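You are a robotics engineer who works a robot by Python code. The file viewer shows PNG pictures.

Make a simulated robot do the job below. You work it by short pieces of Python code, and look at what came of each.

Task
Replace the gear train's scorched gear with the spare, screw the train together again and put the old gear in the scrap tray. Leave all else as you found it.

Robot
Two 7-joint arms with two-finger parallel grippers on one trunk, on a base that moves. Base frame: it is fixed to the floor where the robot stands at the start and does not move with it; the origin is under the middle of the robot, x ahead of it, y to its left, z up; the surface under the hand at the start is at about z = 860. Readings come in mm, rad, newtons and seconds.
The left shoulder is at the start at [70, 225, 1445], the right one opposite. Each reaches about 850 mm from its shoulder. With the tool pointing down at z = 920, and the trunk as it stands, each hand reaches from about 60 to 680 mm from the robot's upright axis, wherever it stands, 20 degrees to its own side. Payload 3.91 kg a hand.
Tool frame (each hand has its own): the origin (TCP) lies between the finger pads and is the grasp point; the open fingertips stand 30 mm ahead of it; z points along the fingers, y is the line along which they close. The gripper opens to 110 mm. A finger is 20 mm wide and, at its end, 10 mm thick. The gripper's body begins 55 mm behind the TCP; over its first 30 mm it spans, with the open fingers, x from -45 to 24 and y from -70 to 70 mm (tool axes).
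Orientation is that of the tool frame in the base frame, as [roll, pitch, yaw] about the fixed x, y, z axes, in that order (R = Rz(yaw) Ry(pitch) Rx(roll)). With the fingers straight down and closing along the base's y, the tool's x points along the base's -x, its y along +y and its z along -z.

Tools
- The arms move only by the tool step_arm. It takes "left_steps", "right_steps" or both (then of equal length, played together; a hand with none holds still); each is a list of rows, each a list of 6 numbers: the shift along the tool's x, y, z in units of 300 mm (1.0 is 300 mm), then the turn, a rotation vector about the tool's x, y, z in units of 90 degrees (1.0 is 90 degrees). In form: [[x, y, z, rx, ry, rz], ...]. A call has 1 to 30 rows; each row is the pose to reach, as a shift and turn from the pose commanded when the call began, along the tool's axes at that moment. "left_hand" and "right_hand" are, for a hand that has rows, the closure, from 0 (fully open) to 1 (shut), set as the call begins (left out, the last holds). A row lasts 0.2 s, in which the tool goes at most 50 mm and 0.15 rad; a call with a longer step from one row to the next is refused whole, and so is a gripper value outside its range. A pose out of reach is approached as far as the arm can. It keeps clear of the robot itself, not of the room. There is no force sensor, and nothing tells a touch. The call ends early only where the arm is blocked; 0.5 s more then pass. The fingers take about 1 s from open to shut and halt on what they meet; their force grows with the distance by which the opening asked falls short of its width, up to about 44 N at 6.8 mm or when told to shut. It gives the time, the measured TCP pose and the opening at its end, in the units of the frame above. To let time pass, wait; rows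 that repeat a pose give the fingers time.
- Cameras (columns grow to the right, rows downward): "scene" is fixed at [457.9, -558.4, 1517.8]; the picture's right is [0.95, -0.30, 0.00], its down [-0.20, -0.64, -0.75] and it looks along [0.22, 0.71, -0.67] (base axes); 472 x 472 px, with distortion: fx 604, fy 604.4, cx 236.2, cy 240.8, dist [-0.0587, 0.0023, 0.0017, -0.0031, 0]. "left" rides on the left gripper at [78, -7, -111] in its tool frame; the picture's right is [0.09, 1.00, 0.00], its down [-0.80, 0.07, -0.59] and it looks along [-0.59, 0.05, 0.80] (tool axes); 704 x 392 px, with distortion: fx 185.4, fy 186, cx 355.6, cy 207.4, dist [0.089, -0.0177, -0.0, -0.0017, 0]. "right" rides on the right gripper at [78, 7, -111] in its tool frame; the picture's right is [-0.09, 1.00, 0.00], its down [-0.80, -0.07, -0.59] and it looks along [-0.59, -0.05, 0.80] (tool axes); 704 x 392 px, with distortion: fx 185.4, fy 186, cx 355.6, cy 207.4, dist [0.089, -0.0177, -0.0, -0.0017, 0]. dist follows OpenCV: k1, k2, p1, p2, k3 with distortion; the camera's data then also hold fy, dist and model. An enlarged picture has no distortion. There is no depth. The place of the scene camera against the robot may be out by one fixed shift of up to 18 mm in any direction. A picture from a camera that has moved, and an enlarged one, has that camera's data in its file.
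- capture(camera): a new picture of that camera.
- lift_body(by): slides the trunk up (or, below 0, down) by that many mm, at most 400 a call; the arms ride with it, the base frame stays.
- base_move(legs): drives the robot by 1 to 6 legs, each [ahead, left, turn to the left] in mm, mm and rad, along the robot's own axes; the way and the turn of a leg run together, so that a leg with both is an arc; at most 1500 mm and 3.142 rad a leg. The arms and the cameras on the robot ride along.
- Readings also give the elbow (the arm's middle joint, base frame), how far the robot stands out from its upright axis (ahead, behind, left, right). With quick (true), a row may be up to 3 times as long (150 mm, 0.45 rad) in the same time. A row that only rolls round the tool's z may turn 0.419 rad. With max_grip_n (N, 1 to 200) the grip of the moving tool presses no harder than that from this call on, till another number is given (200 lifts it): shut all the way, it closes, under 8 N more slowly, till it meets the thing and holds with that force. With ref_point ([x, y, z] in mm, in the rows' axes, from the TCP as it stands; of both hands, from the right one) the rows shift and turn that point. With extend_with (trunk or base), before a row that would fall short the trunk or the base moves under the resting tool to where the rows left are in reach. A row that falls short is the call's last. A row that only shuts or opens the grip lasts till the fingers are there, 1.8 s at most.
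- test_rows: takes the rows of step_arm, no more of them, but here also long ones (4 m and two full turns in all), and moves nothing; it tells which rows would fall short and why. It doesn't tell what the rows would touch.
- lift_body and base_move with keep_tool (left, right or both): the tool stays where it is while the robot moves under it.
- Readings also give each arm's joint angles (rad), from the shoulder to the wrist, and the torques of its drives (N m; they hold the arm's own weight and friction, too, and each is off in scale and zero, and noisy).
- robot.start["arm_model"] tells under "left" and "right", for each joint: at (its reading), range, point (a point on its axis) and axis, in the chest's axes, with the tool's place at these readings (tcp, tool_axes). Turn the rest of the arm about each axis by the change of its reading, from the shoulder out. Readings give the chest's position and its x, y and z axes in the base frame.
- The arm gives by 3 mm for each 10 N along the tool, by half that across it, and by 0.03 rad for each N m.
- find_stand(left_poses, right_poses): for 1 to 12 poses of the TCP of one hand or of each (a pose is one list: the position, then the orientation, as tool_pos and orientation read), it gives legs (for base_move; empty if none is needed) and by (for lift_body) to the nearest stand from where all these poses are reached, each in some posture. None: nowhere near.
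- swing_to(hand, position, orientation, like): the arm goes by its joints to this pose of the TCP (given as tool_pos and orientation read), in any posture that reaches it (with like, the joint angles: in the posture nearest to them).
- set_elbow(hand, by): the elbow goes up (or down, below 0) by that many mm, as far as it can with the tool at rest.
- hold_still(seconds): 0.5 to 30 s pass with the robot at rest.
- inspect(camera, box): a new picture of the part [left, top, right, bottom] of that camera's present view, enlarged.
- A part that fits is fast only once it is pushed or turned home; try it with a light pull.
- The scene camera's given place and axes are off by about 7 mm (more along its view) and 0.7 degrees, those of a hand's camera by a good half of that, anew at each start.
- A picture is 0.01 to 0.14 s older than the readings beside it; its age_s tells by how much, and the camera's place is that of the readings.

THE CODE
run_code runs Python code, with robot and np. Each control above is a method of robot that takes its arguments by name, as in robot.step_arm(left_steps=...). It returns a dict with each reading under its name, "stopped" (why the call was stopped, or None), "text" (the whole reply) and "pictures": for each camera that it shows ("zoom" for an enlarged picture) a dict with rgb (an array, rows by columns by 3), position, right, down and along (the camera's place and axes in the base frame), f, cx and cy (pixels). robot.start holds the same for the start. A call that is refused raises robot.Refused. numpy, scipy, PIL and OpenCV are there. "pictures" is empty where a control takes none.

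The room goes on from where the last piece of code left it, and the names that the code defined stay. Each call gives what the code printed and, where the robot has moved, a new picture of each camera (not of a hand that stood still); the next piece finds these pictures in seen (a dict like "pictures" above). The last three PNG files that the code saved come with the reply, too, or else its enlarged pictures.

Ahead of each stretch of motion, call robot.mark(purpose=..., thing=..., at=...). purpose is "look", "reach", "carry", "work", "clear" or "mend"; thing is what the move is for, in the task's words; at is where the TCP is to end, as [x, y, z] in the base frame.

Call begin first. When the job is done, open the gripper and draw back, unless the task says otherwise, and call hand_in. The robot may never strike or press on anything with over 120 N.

Request:
begin()

```text
The code runs in /workdir/runs/start0.
t: 0.0
left_tool_pos: [459.8, 383.7, 1056.9]
left_orientation: [-3.139, -0.004, -3.141]
left_grip_width: 109.9
left_joint angles: [1.004, 1.129, -1.208, 1.55, -1.405, -0.23, 1.929]
left_joint torques: [10.33, 6.96, 8.11, 1.71, -0.04, -0.08, -0.11]
left_elbow: [196.4, 486.9, 1371.2]
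right_tool_pos: [372.3, -44.0, 1071.1]
right_orientation: [-3.139, -0.002, -3.141]
right_grip_width: 110.2
right_joint angles: [-0.033, 0.026, -0.543, 2.0, 0.014, -1.955, 0.531]
right_joint torques: [9.44, -4.0, -0.21, 10.66, 0.1, -0.01, -0.04]
right_elbow: [80.7, -224.2, 1142.1]
trunk travel left (down, up): [-940.0, 0.0]
robot x, y, heading: [-0.2, 1.0, -0.0]
stands out: [517.0, 265.0, 560.0, 291.0]
chest position: [4.6, 2.6, 1444.5]
chest axes: [[1.0, 0.0, -0.0031], [0.0, 1.0, -0.0017], [0.0031, 0.0017, 1.0]]
at 0 s; pictures: scene, right, left
```

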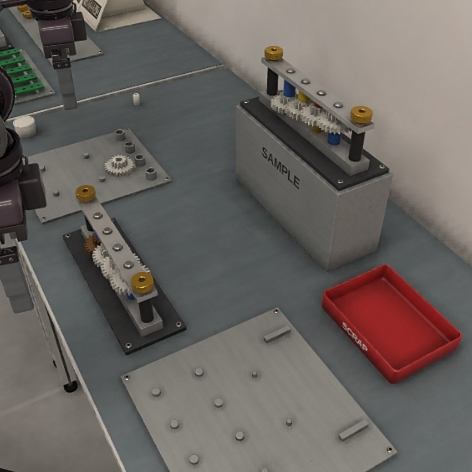

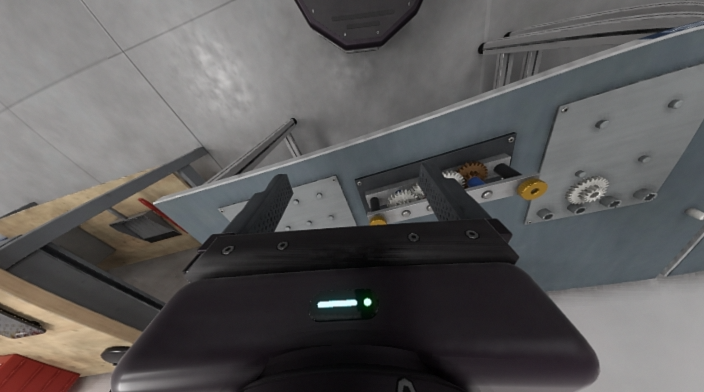

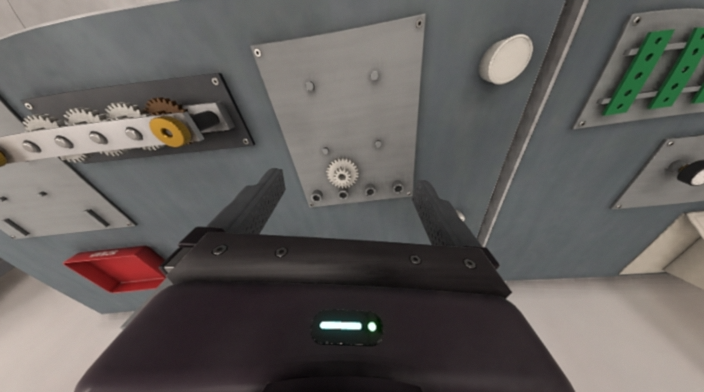

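```python
import cv2, json
from PIL import Image
print(robot.start.keys())
for k,v in robot.start['pictures'].items():
    print(k,{a:b for a,b in v.items() if a!='rgb'})
print(robot.start['arm_model'])
r=robot.inspect(camera='scene',box=[50,170,210,360])
print(r['text'])
print({a:b for a,b in r['pictures']['zoom'].items() if a!='rgb'}, r['pictures']['zoom']['rgb'].shape)
Image.fromarray(r['pictures']['zoom']['rgb']).save('a.png')
r=robot.inspect(camera='scene',box=[235,35,395,195])
Image.fromarray(r['pictures']['zoom']['rgb']).save('b.png')
r=robot.inspect(camera='scene',box=[20,100,180,240])
Image.fromarray(r['pictures']['zoom']['rgb']).save('c.png')
```

```text
dict_keys(['stopped', 'text', 't', 'left_tool_pos', 'left_orientation', 'left_grip_width', 'left_joint angles', 'left_joint torques', 'left_elbow', 'right_tool_pos', 'right_orientation', 'right_grip_width', 'right_joint angles', 'right_joint torques', 'right_elbow', 'trunk travel left (down, up)', 'robot x, y, heading', 'stands out', 'chest position', 'chest axes', 'pictures', 'arm_model'])
scene {'position': array([ 457.9, -558.4, 1517.8]), 'right': array([ 0.9539, -0.3001,  0.    ]), 'down': array([-0.1999, -0.6353, -0.746 ]), 'along': array([ 0.2239,  0.7116, -0.666 ]), 'f': 604.0, 'cx': 236.2, 'cy': 240.8, 'fy': 604.4, 'dist': array([-0.0587,  0.0023,  0.0017, -0.0031,  0.    ]), 'model': 'radial', 'age_s': 0.079}
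right {'position': array([ 295.1,  -37.2, 1181.3]), 'right': array([ 8.730e-02,  9.962e-01, -8.000e-04]), 'down': array([ 0.8018, -0.0698,  0.5935]), 'along': array([ 0.5911, -0.0525, -0.8049]), 'f': 185.4, 'cx': 355.6, 'cy': 207.4, 'fy': 186.0, 'dist': array([ 0.089 , -0.0177, -0.    , -0.0017,  0.    ]), 'model': 'radial', 'age_s': 0.027}
left {'position': array([ 381.9,  377.3, 1167.9]), 'right': array([-8.710e-02,  9.962e-01, -3.000e-04]), 'down': array([0.8027, 0.0704, 0.5922]), 'along': array([ 0.59  ,  0.0514, -0.8057]), 'f': 185.4, 'cx': 355.6, 'cy': 207.4, 'fy': 186.0, 'dist': array([ 0.089 , -0.0177, -0.    , -0.0017,  0.    ]), 'model': 'radial', 'age_s': 0.017}
{'left': {'at': [1.00304, 1.12888, -1.20812, 1.54968, -1.40429, -0.22969, 1.92929], 'range': [[-1.15192, 2.96706], [-0.40143, 2.56563], [-2.56563, 2.56563], [0.03491, 2.51327], [-1.46608, 1.46608], [-2.00713, 2.00713], [-3.00197, 3.00197]], 'point': [[65.5, 152.5, 0.7], [65.5, 222.5, 0.8], [98.0, 303.9, -19.7], [191.9, 485.8, -70.5], [458.5, 395.6, -120.0], [452.8, 379.8, -193.1], [453.1, 379.9, -248.1]], 'axis': [[0.0, -1.0, -0.0017], [0.5352, -0.0015, 0.8448], [-0.3613, -0.9043, 0.2273], [-0.2294, -0.1501, -0.9617], [-0.3422, -0.9125, 0.224], [-0.9366, 0.3503, -0.0036], [-0.0046, -0.0022, 1.0]], 'slides': [False, False, False, False, False, False, False], 'tcp': [453.7, 380.2, -383.1], 'tool_axes': [[-1.0, -0.0006, -0.0046], [-0.0006, 1.0, 0.0022], [0.0046, 0.0022, -1.0]]}, 'right': {'at': [-0.03334, 0.0267, -0.5435, 1.99962, 0.01414, -1.95512, 0.5311], 'range': [[-1.15192, 2.96706], [-0.40143, 2.56563], [-2.56563, 2.56563], [0.03491, 2.51327], [-1.46608, 1.46608], [-2.00713, 2.00713], [-3.00197, 3.00197]], 'point': [[65.5, -157.5, 0.1], [65.5, -227.5, 0.0], [62.8, -229.8, -89.9], [73.5, -224.7, -300.5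], [305.3, -83.8, -210.7], [365.1, -48.7, -182.2], [365.4, -48.6, -237.2]], 'axis': [[0.0, -1.0, -0.0017], [-0.9995, -0.0001, 0.0301], [-0.0301, -0.0251, -0.9992], [0.5176, -0.8556, 0.0059], [0.3281, 0.1922, -0.9249], [0.5064, -0.8623, 0.0005], [0.0052, 0.0025, -1.0]], 'slides': [False, False, False, False, False, False, False], 'tcp': [366.1, -48.2, -372.2], 'tool_axes': [[-1.0, 0.0001, -0.0052], [0.0, 1.0, 0.0025], [0.0052, 0.0025, -1.0]]}}
2.47 times; it has an f, cx and cy of its own
{'position': array([ 457.9, -558.4, 1517.8]), 'right': array([ 0.9539, -0.3001,  0.    ]), 'down': array([-0.1999, -0.6353, -0.746 ]), 'along': array([ 0.2239,  0.7116, -0.666 ]), 'f': 1493.8, 'cx': 499.4, 'cy': 176.1, 'age_s': 0.079} (472, 472, 3)
at 0 s; pictures: a.png, b.png, c.png
```

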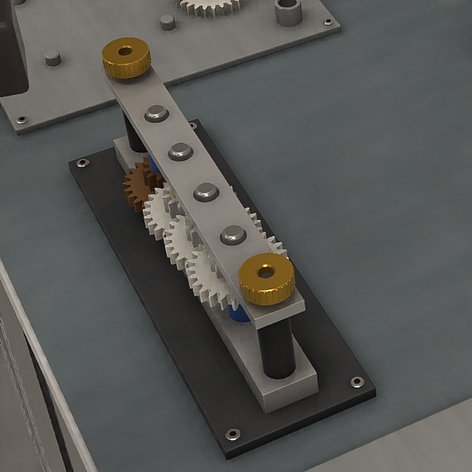

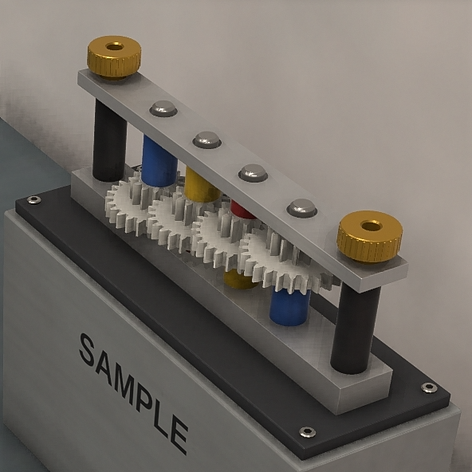

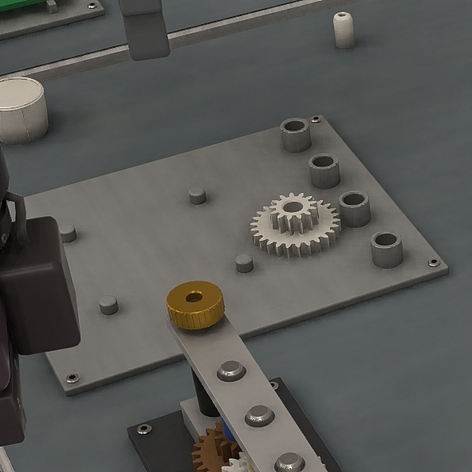

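```python
def zoom(cam,box,name=None,scale=2):
    r=robot.inspect(camera=cam,box=[int(b) for b in box])
    p=r['pictures']['zoom']
    if name:
        im=Image.fromarray(p['rgb'])
        if scale!=1: im=im.resize((im.width*scale,im.height*scale),Image.LANCZOS)
        im.save(name)
    return p
z1=zoom('scene',[260,65,350,155],'a.png')
z2=zoom('scene',[75,215,165,305],'b.png')
z3=zoom('scene',[110,295,410,472],'c.png')
```

```text
at 0 s; pictures: a.png, b.png, c.png
```

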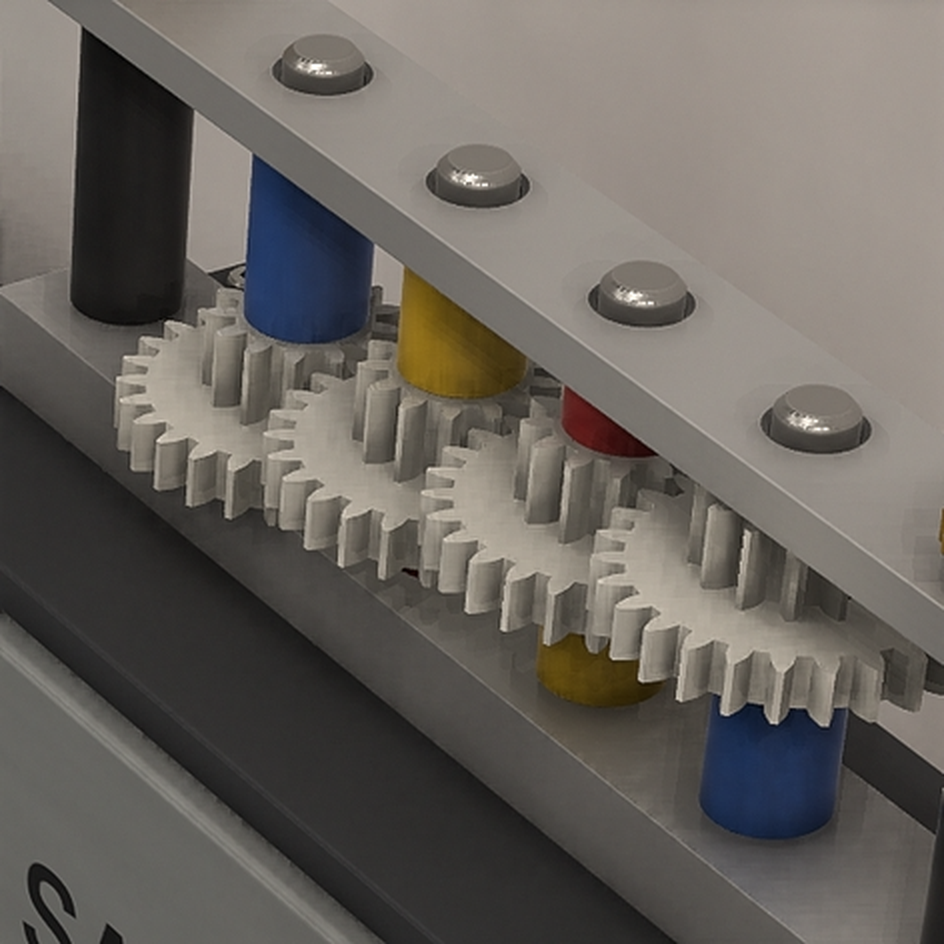

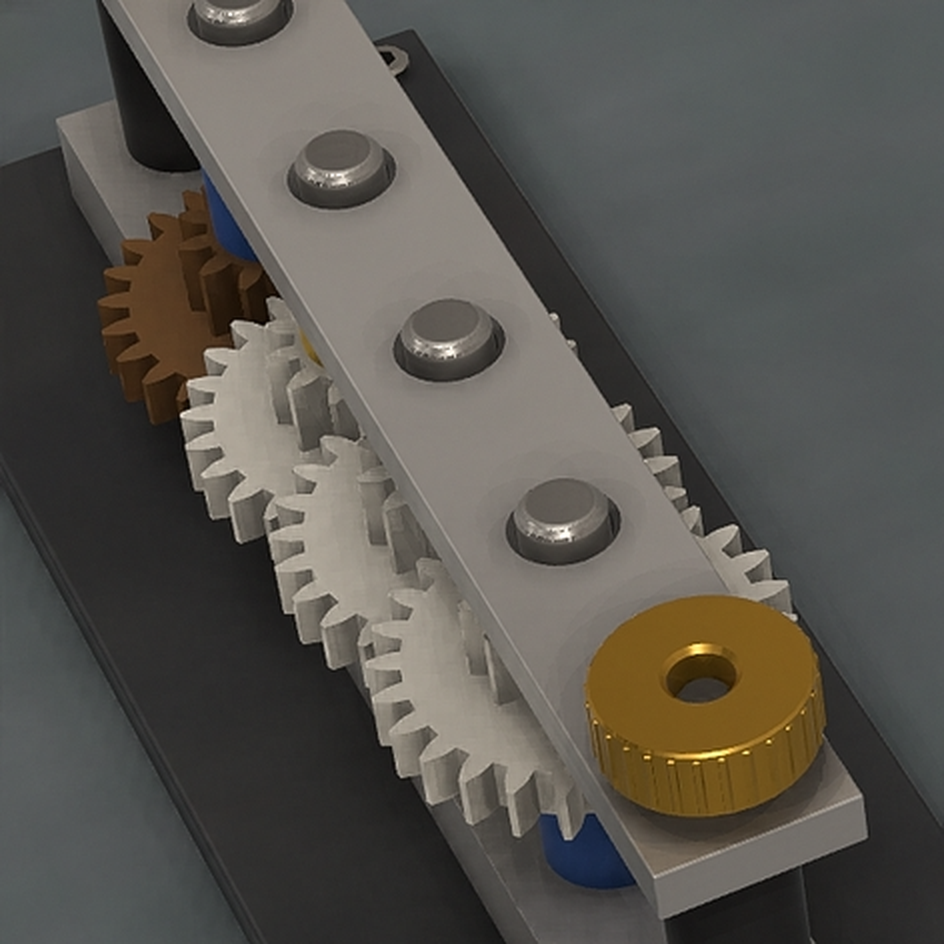

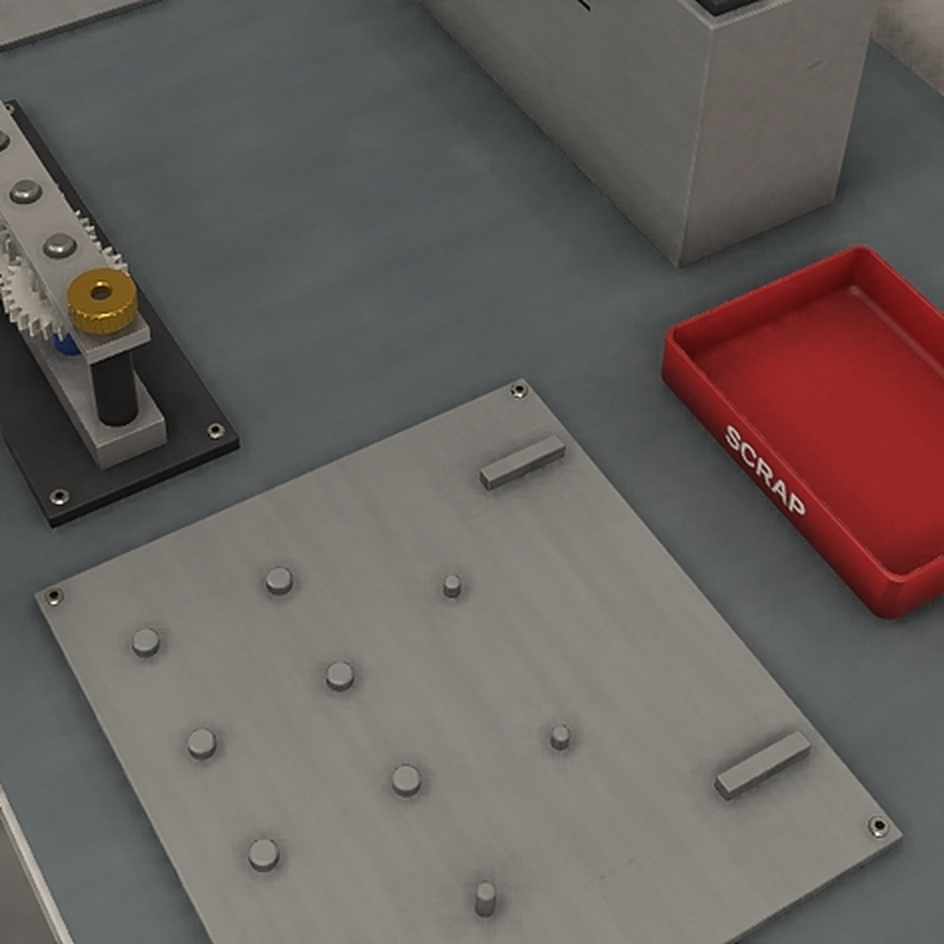

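```python
z4=zoom('left',[0,60,260,200],'a.png')
z5=zoom('right',[350,125,560,240],'b.png')
z6=zoom('left',[240,0,440,220],'c.png')
for z in (z4,z5,z6): print(z['rgb'].shape,{a:b for a,b in z.items() if a!='rgb'})
```

```text
(390, 704, 3) {'position': array([ 381.9,  377.3, 1167.9]), 'right': array([-8.710e-02,  9.962e-01, -3.000e-04]), 'down': array([0.8027, 0.0704, 0.5922]), 'along': array([ 0.59  ,  0.0514, -0.8057]), 'f': 548.9, 'cx': 962.5, 'cy': 409.9, 'age_s': 0.017}
(390, 704, 3) {'position': array([ 295.1,  -37.2, 1181.3]), 'right': array([ 8.730e-02,  9.962e-01, -8.000e-04]), 'down': array([ 0.8018, -0.0698,  0.5935]), 'along': array([ 0.5911, -0.0525, -0.8049]), 'f': 639.7, 'cx': 31.9, 'cy': 278.6, 'age_s': 0.027}
(390, 704, 3) {'position': array([ 381.9,  377.3, 1167.9]), 'right': array([-8.710e-02,  9.962e-01, -3.000e-04]), 'down': array([0.8027, 0.0704, 0.5922]), 'along': array([ 0.59  ,  0.0514, -0.8057]), 'f': 353.5, 'cx': 379.3, 'cy': 366.5, 'age_s': 0.017}
at 0 s; pictures: a.png, b.png, c.png
```

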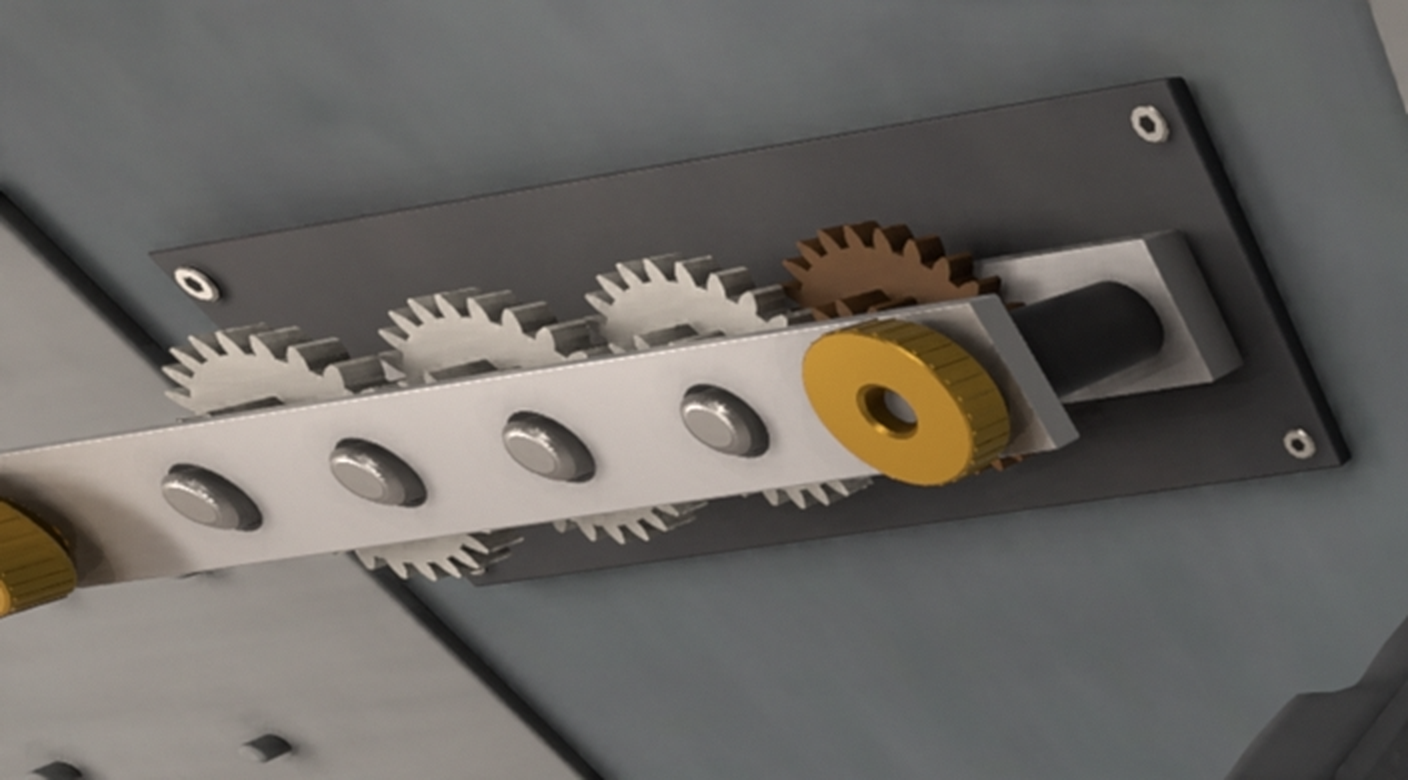

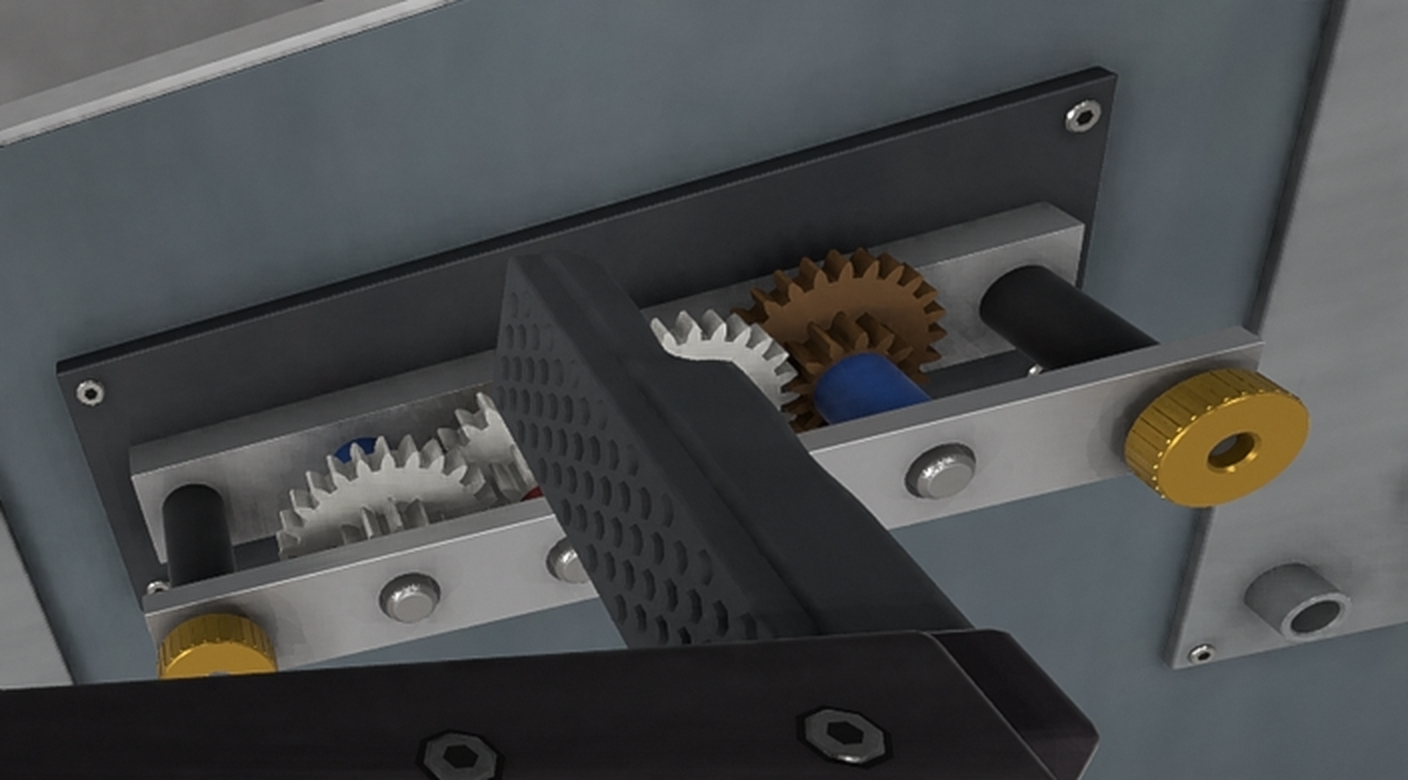

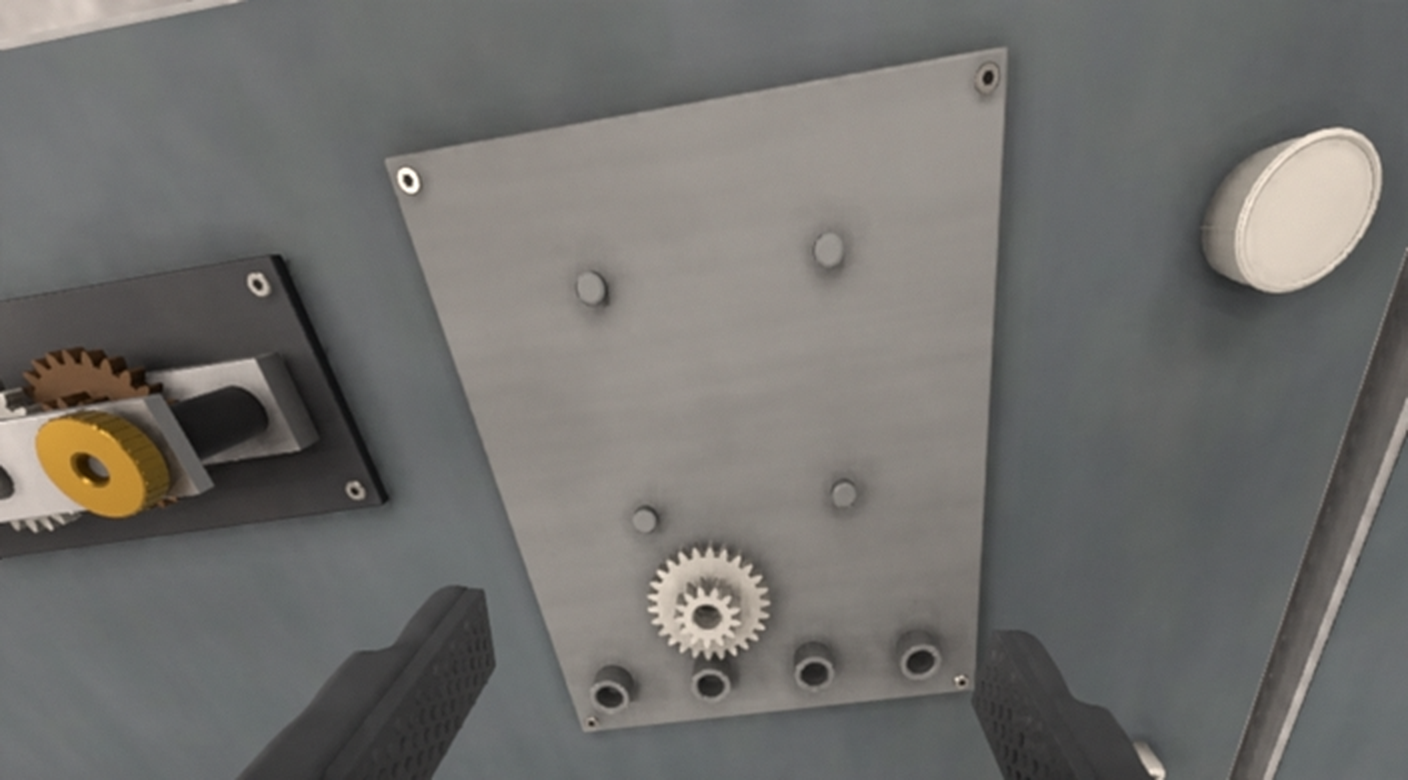

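```python
from scipy.spatial.transform import Rotation as Rot
from scipy.optimize import least_squares
np.set_printoptions(precision=2,suppress=True,linewidth=150)
def ray(p,u,v,s=2):
    u=(u+0.5)/s-0.5; v=(v+0.5)/s-0.5
    d=p['along']+p['right']*(u-p['cx'])/p['f']+p['down']*(v-p['cy'])/p['f']
    return p['position'],d/np.linalg.norm(d)
def tri(rs):
    A=np.zeros((3,3));b=np.zeros(3)
    for o,d in rs:
        M=np.eye(3)-np.outer(d,d);A+=M;b+=M@o
    X=np.linalg.solve(A,b)
    return X,[round(float(np.linalg.norm(np.cross(X-o,d))),1) for o,d in rs]
def onz(r,z):
    o,d=r; return o+d*(z-o[2])/d[2]
print('nutL',tri([ray(z4,887,410),ray(z5,1233,451)]))
print('s1',tri([ray(z4,712,421),ray(z5,943,478)]))
print('s4',tri([ray(z4,190,497),ray(z5,408,603)]))
print('s4 scene',tri([ray(z4,190,497),ray(z5,408,603),ray(z2,563,500)]))
print('screw LN',tri([ray(z4,1148,124),ray(z5,1083,116)]))
print('screw RN',tri([ray(z4,196,284),ray(z5,90,393)]))
print('screw LF',tri([ray(z4,1297,443),ray(z5,1037,372)]))
print('sock1',tri([ray(z6,609,694),ray(z5,1316,615)]))
print('pl screw',tri([ray(z6,591,722),ray(z5,1201,654)]))
for n,uv in dict(a=(146,640),b=(279,578),c=(202,741),d=(339,674),e=(264,852),f=(406,778),g=(452,582),h=(561,733),i=(486,890),r1=(522,455),r2=(763,757)).items():
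    print(n,onz(ray(z3,*uv),870))
for n,uv in dict(a=(591,288),b=(829,249),c=(645,519),d=(844,493),sp=(707,615)).items():
    print(n,onz(ray(z6,*uv),872 if n!='sp' else 885))
```

```text
nutL (array([456.18, 190.01, 956.9 ]), [2.2, 2.2])
s1 (array([466.62, 142.45, 943.86]), [1.7, 1.7])
s4 (array([491.87,  27.11, 944.39]), [2.0, 2.0])
s4 scene (array([491.22,  33.6 , 952.24]), [2.0, 9.8, 10.3])
screw LN (array([416.26, 200.23, 867.58]), [1.9, 1.9])
screw RN (array([471.46, -45.91, 868.24]), [2.2, 2.2])
screw LF (array([488.58, 215.74, 866.29]), [2.0, 2.0])
sock1 (array([574.45, 321.1 , 878.32]), [1.7, 1.7])
pl screw (array([601.65, 308.44, 864.46]), [2.2, 2.2])
a [ 494.14 -107.41  870.  ]
b [553.29 -94.2  870.  ]
c [ 505.36 -159.01  870.  ]
d [ 564.25 -146.14  870.  ]
e [ 516.74 -210.67  870.  ]
f [ 575.81 -197.72  870.  ]
g [ 621.46 -117.75  870.  ]
h [ 639.06 -197.42  870.  ]
i [ 589.85 -249.1   870.  ]
r1 [672.91 -62.74 870.  ]
r2 [ 709.29 -230.39  870.  ]
a [408.23 319.61 872.  ]
b [389.55 402.13 872.  ]
c [490.17 338.04 872.  ]
d [471.94 420.51 872.  ]
sp [526.29 366.73 885.  ]
at 0 s; pictures: none, as the robot has not moved
```

```python
z7=zoom('left',[290,145,400,210],'a.png')
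z8=zoom('scene',[85,115,165,195],'b.png')
z9=zoom('scene',[320,95,400,195],'c.png')
```

```text
at 0 s; pictures: a.png, b.png, c.png
```

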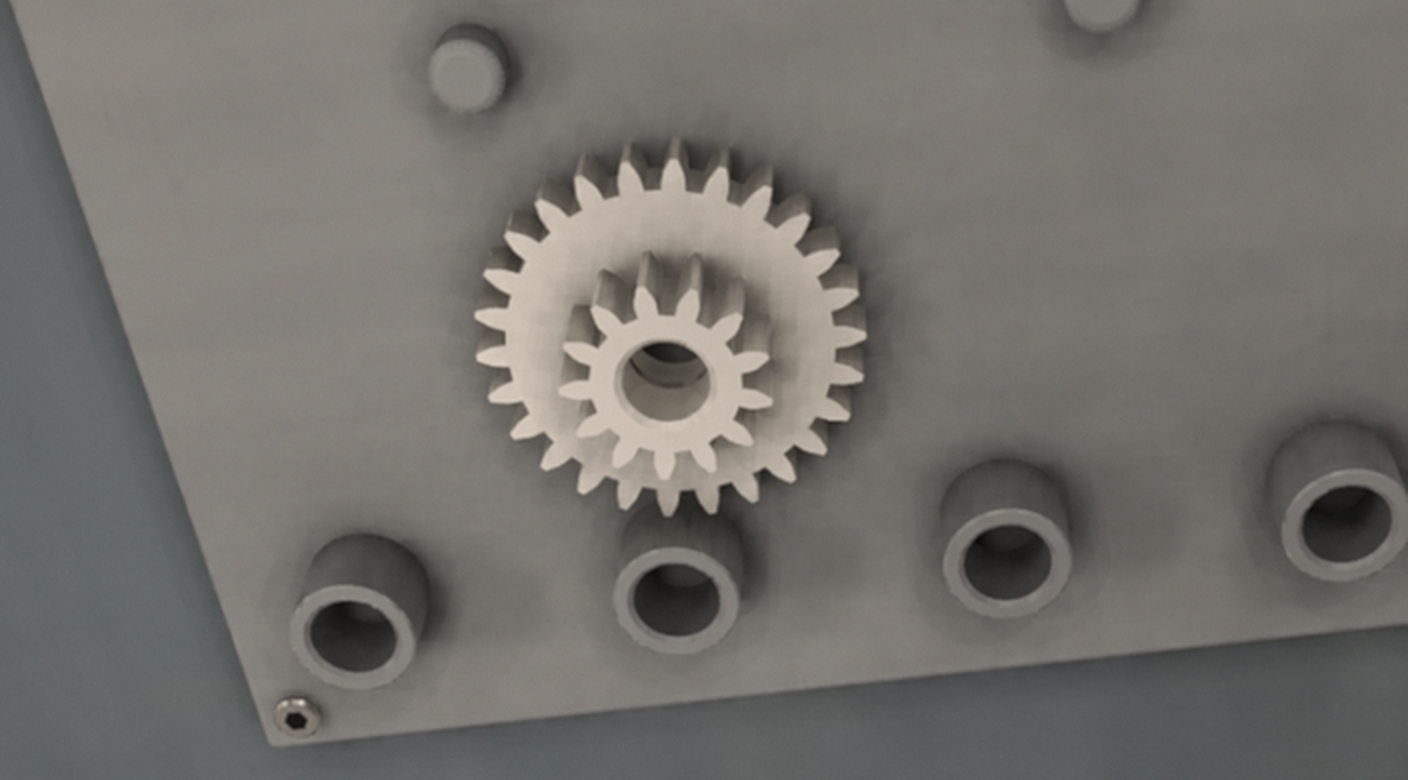

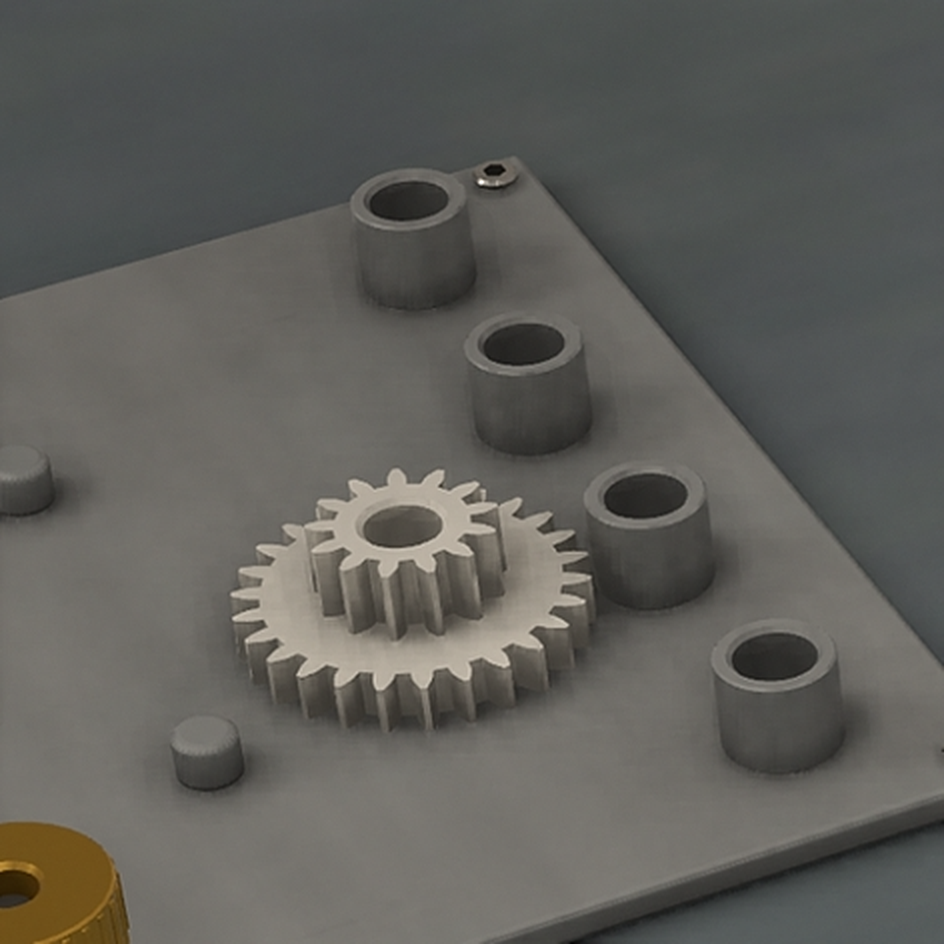

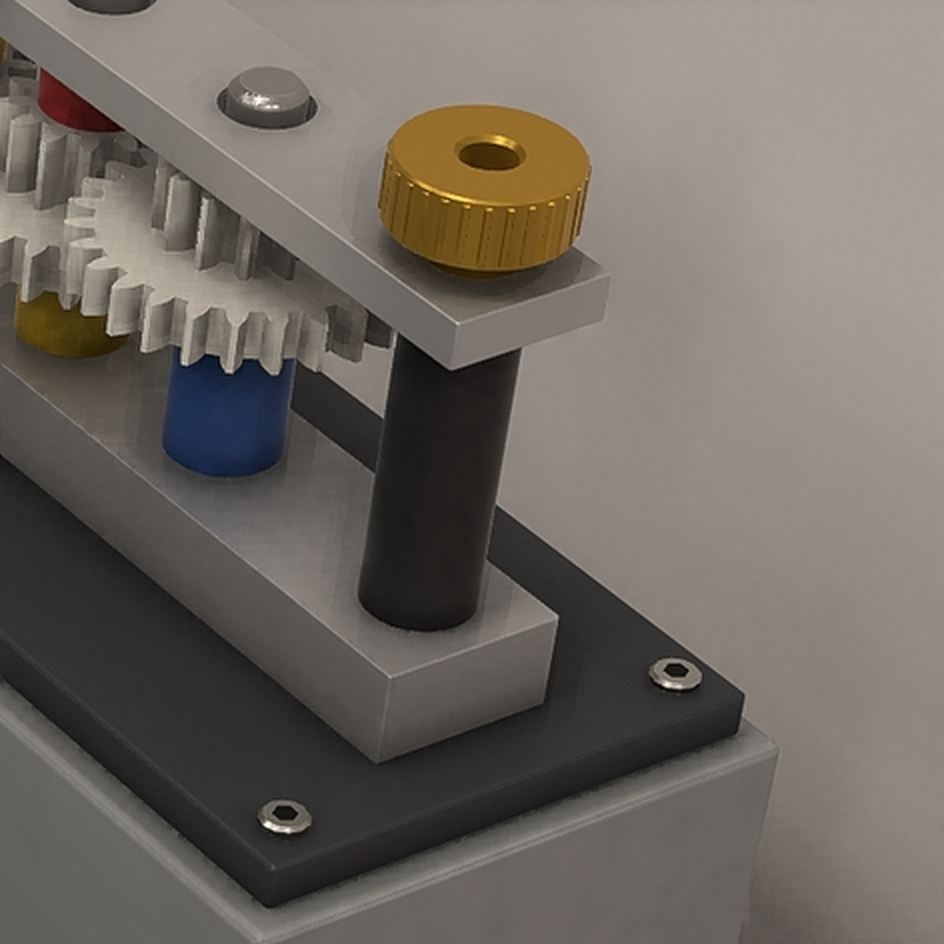

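```python
za=zoom('scene',[110,275,192,357],'a.png')
zb=zoom('scene',[55,178,137,260],'b.png')
zc=zoom('scene',[235,40,317,122],'c.png')
```

```text
at 0 s; pictures: a.png, b.png, c.png
```

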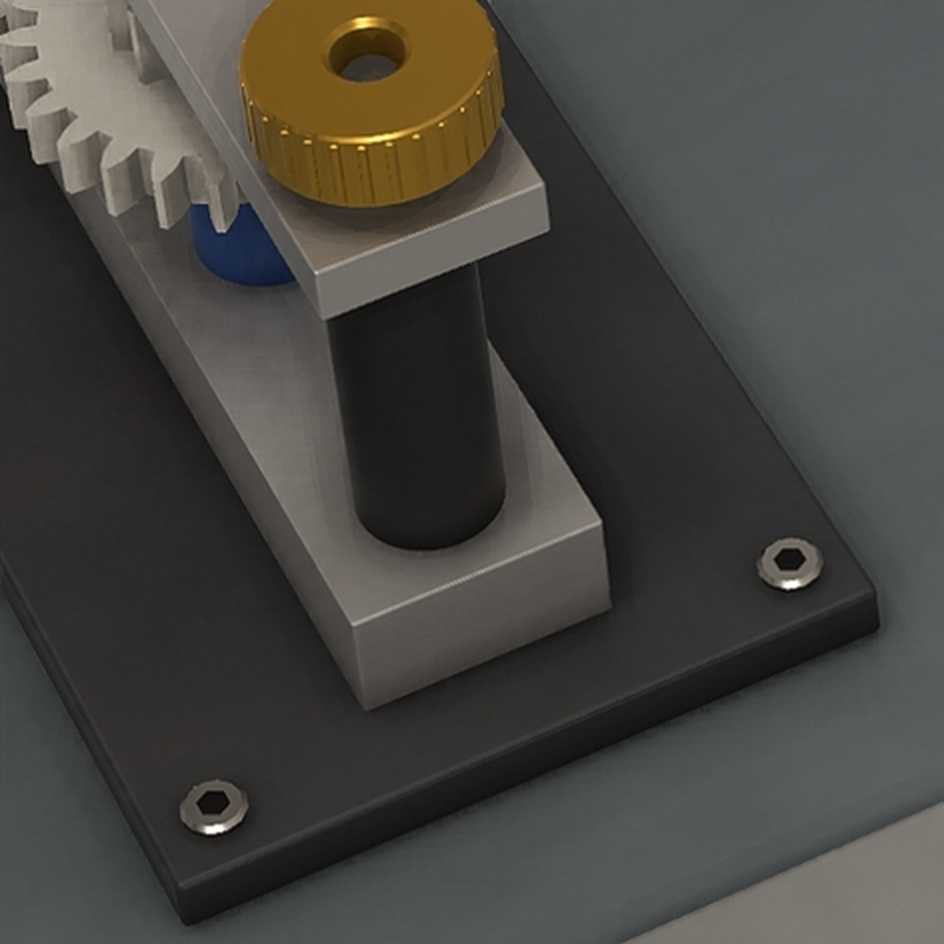

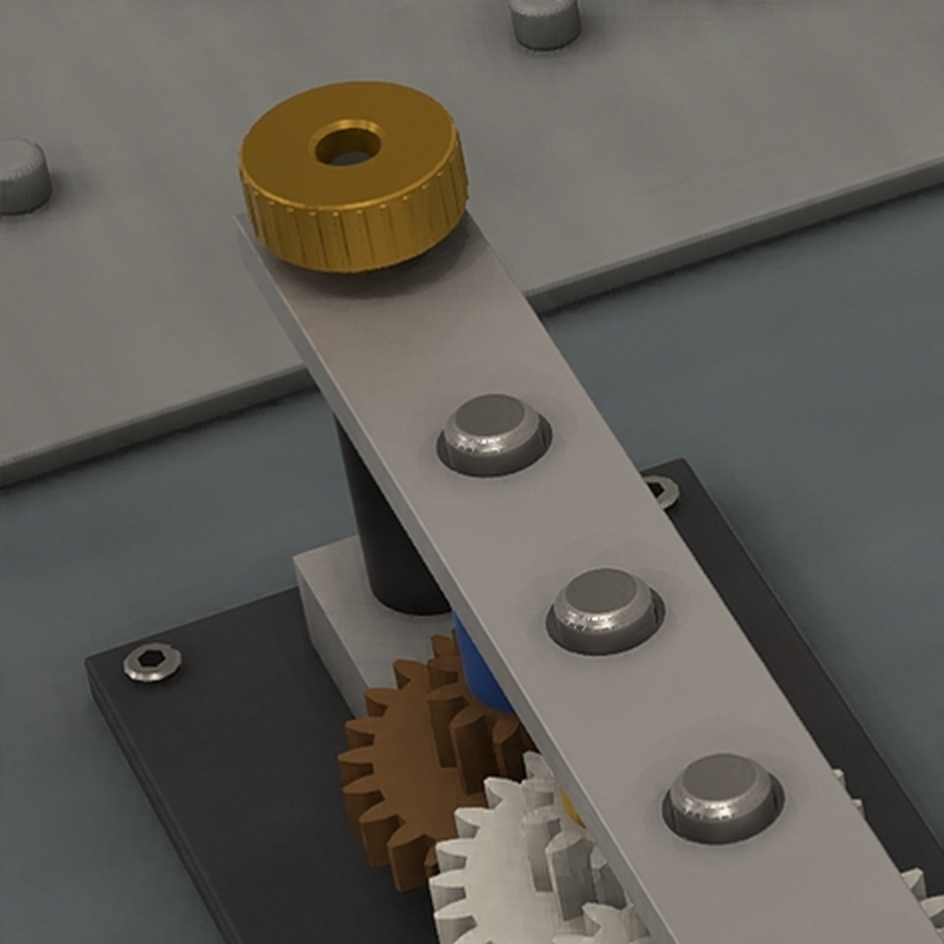

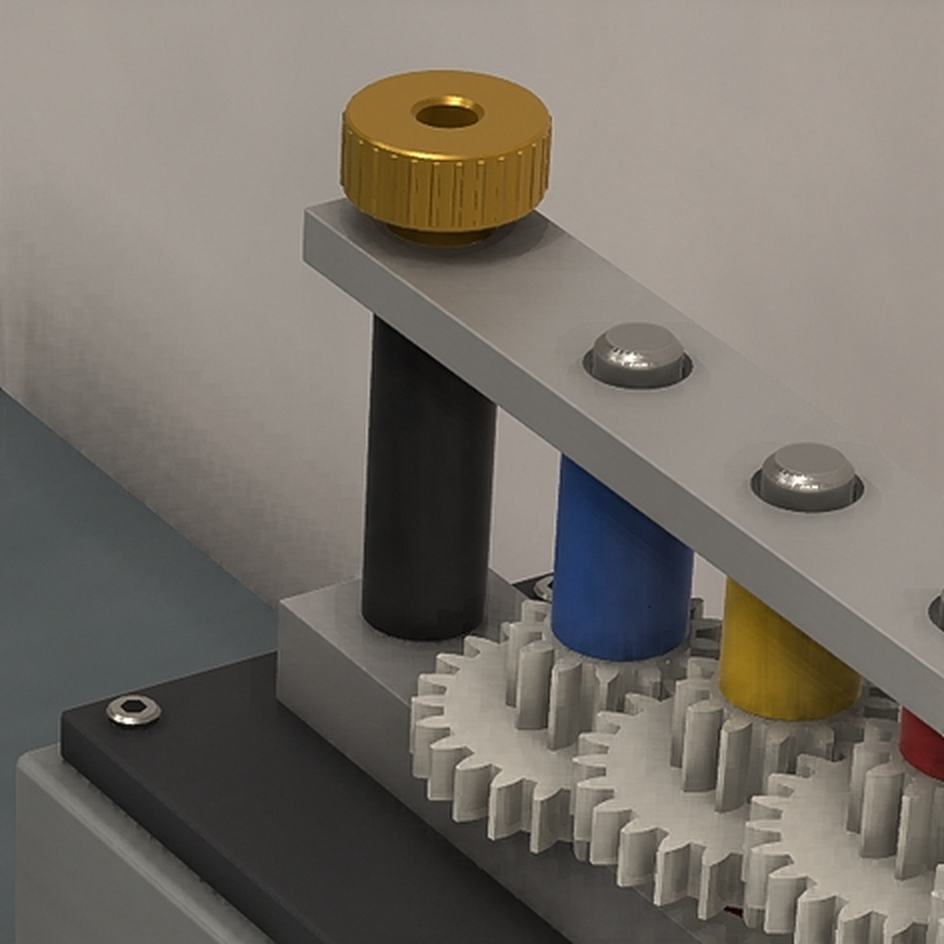

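```python
S0=robot.start
def pose_of(r,h): return np.array(r[h+'_tool_pos'],float),Rot.from_euler('xyz',r[h+'_orientation']).as_matrix()
def camR(p):
    M=np.array([p['right'],p['down'],p['along']]).T
    return Rot.from_matrix(M).as_matrix()
P0=dict(cx=479,cy=85,a=0.216,z0=860,pw=45,pl=134,pt=6,si=8,sh=1.2,bw=16,bl=124,zb=20,rw=14,rl=124,zr0=72,zr1=80,ny=108,zn=97,pitch=39.4,zs=84,
        sx=720,sy=140,sz=1000,sa=0.216)
for c in ('scene','left','right'):
    for k in ('tx','ty','tz','rx','ry','rz'): P0[c+k]=0.0
PRI={}
for c,(st,sr) in dict(scene=(12,0.009),left=(2.5,0.005),right=(2.5,0.005)).items():
    for k in ('tx','ty','tz'): PRI[c+k]=(0,st)
    for k in ('rx','ry','rz'): PRI[c+k]=(0,sr)
def camc(P,p,c):
    R=camR(p); t=np.array([P[c+'tx'],P[c+'ty'],P[c+'tz']]); w=np.array([P[c+'rx'],P[c+'ry'],P[c+'rz']])
    return np.array(p['position'])+R@t, R@Rot.from_rotvec(w).as_matrix()
def proj(P,p,c,X,s=2):
    o,R=camc(P,p,c); x=(np.atleast_2d(X)-o)@R
    uv=x[:,:2]/x[:,2:3]*p['f']+[p['cx'],p['cy']]
    return (uv+0.5)*s-0.5
def rayc(P,p,c,u,v,s=2):
    o,R=camc(P,p,c);u=(u+0.5)/s-0.5; v=(v+0.5)/s-0.5
    d=R@np.array([(u-p['cx'])/p['f'],(v-p['cy'])/p['f'],1]);return o,d/np.linalg.norm(d)
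def L2W(P,l,smp=False):
    a=P['sa'] if smp else P['a']; o=np.array([P['sx'],P['sy'],P['sz']] if smp else [P['cx'],P['cy'],P['z0']])
    return o+np.array(l,float)@Rot.from_euler('z',a).as_matrix().T
def W2L(P,X):
    return (np.array(X)-np.array([P['cx'],P['cy'],P['z0']]))@Rot.from_euler('z',P['a']).as_matrix()
def feat(P,n):
    smp=n[0]=='S'
    if smp: n=n[1:]
    k=n[0]
    if k=='scr': l=[n[1]*(P['pw']-P['si']),n[2]*(P['pl']-P['si']),P['pt']+P['sh']]
    elif k=='pl': l=[n[1]*P['pw'],n[2]*P['pl'],P['pt']*n[3]]
    elif k=='bar': l=[n[1]*P['bw'],n[2]*P['bl'],P['zb'] if n[3] else P['pt']]
    elif k=='br': l=[n[1]*P['rw'],n[2]*P['rl'],P['zr1'] if n[3] else P['zr0']]
    elif k=='nut': l=[0,n[1]*P['ny'],P['zn']]
    elif k=='sh': l=[0,(2.5-n[1])*P['pitch'],P['zs']]
    elif k=='hole': l=[0,(2.5-n[1])*P['pitch'],P['zr1']]
    elif k=='free': return np.array([P[n[1]+'x'],P[n[1]+'y'],P[n[1]+'z']])
    return L2W(P,l,smp)
OBS=[]
def add(p,c,d,sig=2):
    for n,uv in d.items(): OBS.append((p,c,n,np.array(uv,float),sig))
add(za,'scene',{('scr',-1,-1):(213,803),('scr',1,-1):(790,559),('pl',-1,-1,1):(179,887),('pl',-1,-1,0):(186,927),('pl',1,-1,1):(877,589),('pl',1,-1,0):(880,628),
 ('bar',-1,-1,1):(353,625),('bar',-1,-1,0):(366,712),('bar',1,-1,1):(602,519),('bar',1,-1,0):(611,608),('br',-1,-1,1):(315,273),('br',-1,-1,0):(323,321),('br',1,-1,1):(545,181),('br',1,-1,0):(550,231),('nut',-1):(367,48)})
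add(zb,'scene',{('scr',-1,1):(152,659),('scr',1,1):(653,488),('pl',-1,1,1):(85,659),('pl',1,1,1):(686,457),('bar',-1,1,1):(294,556),('br',-1,1,1):(235,215),('nut',1):(348,142),('sh',1):(491,415),('sh',2):(603,591),('sh',3):(721,777),('hole',1):(494,440),('hole',2):(606,617),('hole',3):(724,804)})
add(z2,'scene',{('sh',4):(561,502),('hole',4):(563,526)})
add(zc,'scene',{('S','scr',-1,1):(133,707),('S','pl',-1,1,1):(61,712),('S','bar',-1,1,1):(279,601),('S','bar',-1,1,0):(277,700),('S','br',-1,1,1):(304,209),('S','br',-1,1,0):(304,260),('S','nut',1):(447,111),('S','sh',1):(638,337),('S','sh',2):(808,459),('S','hole',1):(638,365),('S','hole',2):(807,487)})
add(z9,'scene',{('S','scr',-1,-1):(285,813),('S','scr',1,-1):(676,670),('S','pl',-1,-1,1):(272,871),('S','pl',1,-1,1):(745,692),('S','bar',-1,-1,1):(388,677),('S','bar',-1,-1,0):(379,763),('S','bar',1,-1,1):(558,615),('S','bar',1,-1,0):(546,703),('S','br',-1,-1,1):(458,323),('S','br',-1,-1,0):(452,370),('S','br',1,-1,1):(610,274),('S','nut',-1):(489,153),('S','sh',4):(269,82),('S','hole',4):(267,107)})
add(z4,'left',{('scr',-1,1):(1148,124),('scr',-1,-1):(195,284),('scr',1,1):(1297,443),('pl',-1,1,1):(1168,77),('pl',1,1,1):(1340,465),('pl',-1,-1,1):(149,253),('bar',-1,1,1):(1143,238),('bar',1,1,1):(1213,381),('bar',1,1,0):(1243,364),('br',-1,1,1):(972,301),('br',1,1,1):(1057,449),('br',1,1,0):(1080,437),('nut',1):(887,411),('sh',1):(705,423),('sh',2):(526,448),('sh',3):(354,474),('sh',4):(186,498),('hole',1):(726,420),('hole',2):(550,446)})
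add(z5,'right',{('scr',-1,1):(1083,116),('scr',-1,-1):(90,393),('pl',-1,1,1):(1117,75),('pl',-1,-1,1):(57,373),('bar',-1,1,1):(1084,224),('bar',-1,1,0):(1045,202),('bar',-1,-1,1):(132,478),('bar',-1,-1,0):(130,446),('br',-1,1,1):(1265,343),('br',-1,-1,1):(145,616),('nut',1):(1233,451),('sh',1):(947,480),('sh',4):(407,607),('hole',1):(940,471),('hole',4):(410,597)})
def addfree(name,obs,sig=2):
    X,_=tri([ray(p,*uv) for p,c,uv in obs])
    for k,x in zip('xyz',X): P0[name+k]=x
    for p,c,uv in obs: OBS.append((p,c,('free',name),np.array(uv,float),sig))
addfree('k1',[(z7,'left',(353,637)),(z5,'right',(1316,615)),(z8,'scene',(775,655))])
addfree('k2',[(z7,'left',(677,599)),(z8,'scene',(646,495))])
addfree('k3',[(z7,'left',(1008,562)),(z8,'scene',(524,343))])
addfree('k4',[(z7,'left',(1346,524)),(z8,'scene',(409,200))])
addfree('spare',[(z7,'left',(665,382)),(z8,'scene',(402,525))])
addfree('gp3',[(z7,'left',(466,75)),(z8,'scene',(205,736)),])
addfree('lsFR',[(z7,'left',(296,719)),(z5,'right',(1202,655))])
addfree('lsFL',[(z6,'left',(961,681)),(z8,'scene',(494,171))])
def solve(P0,extra=None,fixed=()):
    keys=[k for k in P0 if k not in fixed]
    def res(x):
        P=dict(P0);P.update(zip(keys,x));r=[]
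        for p,c,n,uv,sig in OBS: r+=list((proj(P,p,c,feat(P,n))[0]-uv)/sig)
        for k,(m,s) in PRI.items(): r.append((P[k]-m)/s)
        if extra: r+=list(extra(P))
        return np.array(r)
    s=least_squares(res,[P0[k] for k in keys],x_scale='jac',loss='soft_l1')
    P=dict(P0);P.update(zip(keys,s.x))
    sd=dict(zip(keys,np.sqrt(np.diag(np.linalg.pinv(s.jac.T@s.jac)))))
    return P,sd,s
P,sd,s=solve(P0,extra=lambda P:[(P['k1z']-P[k+'z'])/0.1 for k in ('k2','k3','k4')]+[(P['lsFRz']-P['lsFLz'])/0.1])
for k in P: print(k,round(P[k],4),'+-',round(sd[k],4),end=' | ')
print()
for p,c,n,uv,sig in OBS:
    e=proj(P,p,c,feat(P,n))[0]-uv
    if np.abs(e).max()>2.5: print(c,n,e)
print(np.sqrt(np.mean(s.fun**2)))
```

```text
cx 478.8931 +- 2.3185 | cy 86.3225 +- 1.9422 | a 0.2188 +- 0.0033 | z0 859.7642 +- 3.2268 | pw 44.4437 +- 0.3523 | pl 133.5763 +- 1.0104 | pt 7.334 +- 0.3351 | si 7.5779 +- 0.1205 | sh 2.2017 +- 0.1819 | bw 15.7885 +- 0.152 | bl 120.7671 +- 0.9155 | zb 23.3537 +- 0.4014 | rw 13.6944 +- 0.1407 | rl 121.0084 +- 0.9188 | zr0 74.6389 +- 0.7025 | zr1 82.313 +- 0.7393 | ny 107.2155 +- 0.8267 | zn 98.4123 +- 0.8662 | pitch 39.3409 +- 0.3069 | zs 86.4488 +- 0.7716 | sx 799.1991 +- 4.0799 | sy 158.003 +- 2.4491 | sz 1008.438 +- 2.5378 | sa 0.2206 +- 0.0036 | scenetx -0.3639 +- 3.9378 | scenety 12.5197 +- 2.7363 | scenetz 1.6867 +- 5.7879 | scenerx -0.0051 +- 0.0014 | scenery 0.0 +- 0.0025 | scenerz -0.0045 +- 0.0023 | lefttx 0.0926 +- 2.3868 | leftty -0.9037 +- 2.1294 | lefttz 0.7357 +- 2.0121 | leftrx 0.0059 +- 0.0028 | leftry -0.0005 +- 0.0024 | leftrz 0.0003 +- 0.0028 | righttx 0.1432 +- 2.2864 | rightty 1.2278 +- 2.1396 | righttz -0.999 +- 1.9879 | rightrx -0.001 +- 0.0027 | rightry 0.0012 +- 0.0028 | rightrz 0.0016 +- 0.0028 | k1x 574.0981 +- 2.7824 | k1y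 321.5802 +- 2.2985 | k1z 880.2566 +- 3.1672 | k2x 563.2184 +- 2.7585 | k2y 370.0773 +- 2.5051 | k2z 880.2518 +- 3.1667 | k3x 552.4378 +- 2.7462 | k3y 418.5961 +- 2.7545 | k3z 880.2544 +- 3.1683 | k4x 541.6692 +- 2.7449 | k4y 466.984 +- 3.0378 | k4z 880.2526 +- 3.1699 | sparex 525.1426 +- 2.5775 | sparey 366.8558 +- 2.4556 | sparez 884.4357 +- 3.137 | gp3x 488.8941 +- 2.4105 | gp3y 338.1159 +- 2.296 | gp3z 871.9275 +- 3.1964 | lsFRx 600.3714 +- 2.9984 | lsFRy 308.9125 +- 2.2845 | lsFRz 866.4803 +- 3.3626 | lsFLx 558.7725 +- 2.8718 | lsFLy 494.244 +- 3.3704 | lsFLz 866.4851 +- 3.3631 | 
scene ('S', 'pl', -1, -1, 1) [ 0.86 -3.07]
scene ('S', 'bar', -1, -1, 0) [-3.79  2.09]
scene ('S', 'bar', 1, -1, 0) [-3.9   0.88]
left ('pl', -1, -1, 1) [-3.1  -1.74]
left ('br', -1, 1, 1) [-3.09 -0.67]
left ('br', 1, 1, 1) [-1.79 -3.09]
left ('br', 1, 1, 0) [-1.16 -2.55]
left ('sh', 1) [2.73 1.65]
left ('sh', 2) [3.41 3.1 ]
left ('sh', 3) [2.01 2.83]
left ('sh', 4) [1.31 3.85]
right ('sh', 4) [5.76 0.73]
0.614196669849168
at 0 s; pictures: none, as the robot has not moved
```

```python
zd=zoom('scene',[140,355,222,437],'a.png')
ze=zoom('scene',[235,305,317,387],'b.png')
zf=zoom('scene',[310,250,472,412],'c.png')
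print(W2L(P,onz(rayc(P,z3,'scene',522,455),872)))
for n,uv in dict(a=(146,640),b=(279,578),c=(202,741),d=(339,674),e=(264,852),f=(406,778),g=(452,582),h=(561,733),i=(486,890),r1=(522,455),r2=(763,757)).items():
    X=onz(rayc(P,z3,'scene',*uv),872);print(n,X,W2L(P,X))
for n,uv in dict(a=(591,288),b=(829,249),c=(645,519),d=(844,493)).items():
    X=onz(rayc(P,z6,'left',*uv),872);print(n,X,W2L(P,X))
print(W2L(P,feat(P,('free','spare'))))
```

```text
[ 144.84 -206.57   12.24]
a [ 490.59 -128.06  872.  ] [ -35.11 -211.81   12.24]
b [ 548.34 -114.97  872.  ] [  24.1  -211.57   12.24]
c [ 501.72 -178.25  872.  ] [ -35.14 -263.22   12.24]
d [ 559.25 -165.49  872.  ] [  23.79 -263.25   12.24]
e [ 513.02 -228.54  872.  ] [ -35.02 -314.76   12.24]
f [ 570.76 -215.7   872.  ] [  24.12 -314.76   12.24]
g [ 615.07 -137.63  872.  ] [  84.32 -248.16   12.24]
h [ 632.64 -215.17  872.  ] [  84.64 -327.67   12.24]
i [ 584.7  -265.75  872.  ] [  26.87 -366.65   12.24]
r1 [665.11 -83.89 872.  ] [ 144.84 -206.57   12.24]
r2 [ 701.54 -247.06  872.  ] [ 144.98 -373.76   12.24]
a [406.08 319.69 872.  ] [-20.43 243.61  12.24]
b [387.51 401.87 872.  ] [-20.72 327.86  12.24]
c [487.49 338.06 872.  ] [ 63.03 243.87  12.24]
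d [469.43 420.06 872.  ] [ 63.19 327.84  12.24]
[106.03 263.81  24.67]
at 0 s; pictures: a.png, b.png, c.png
```

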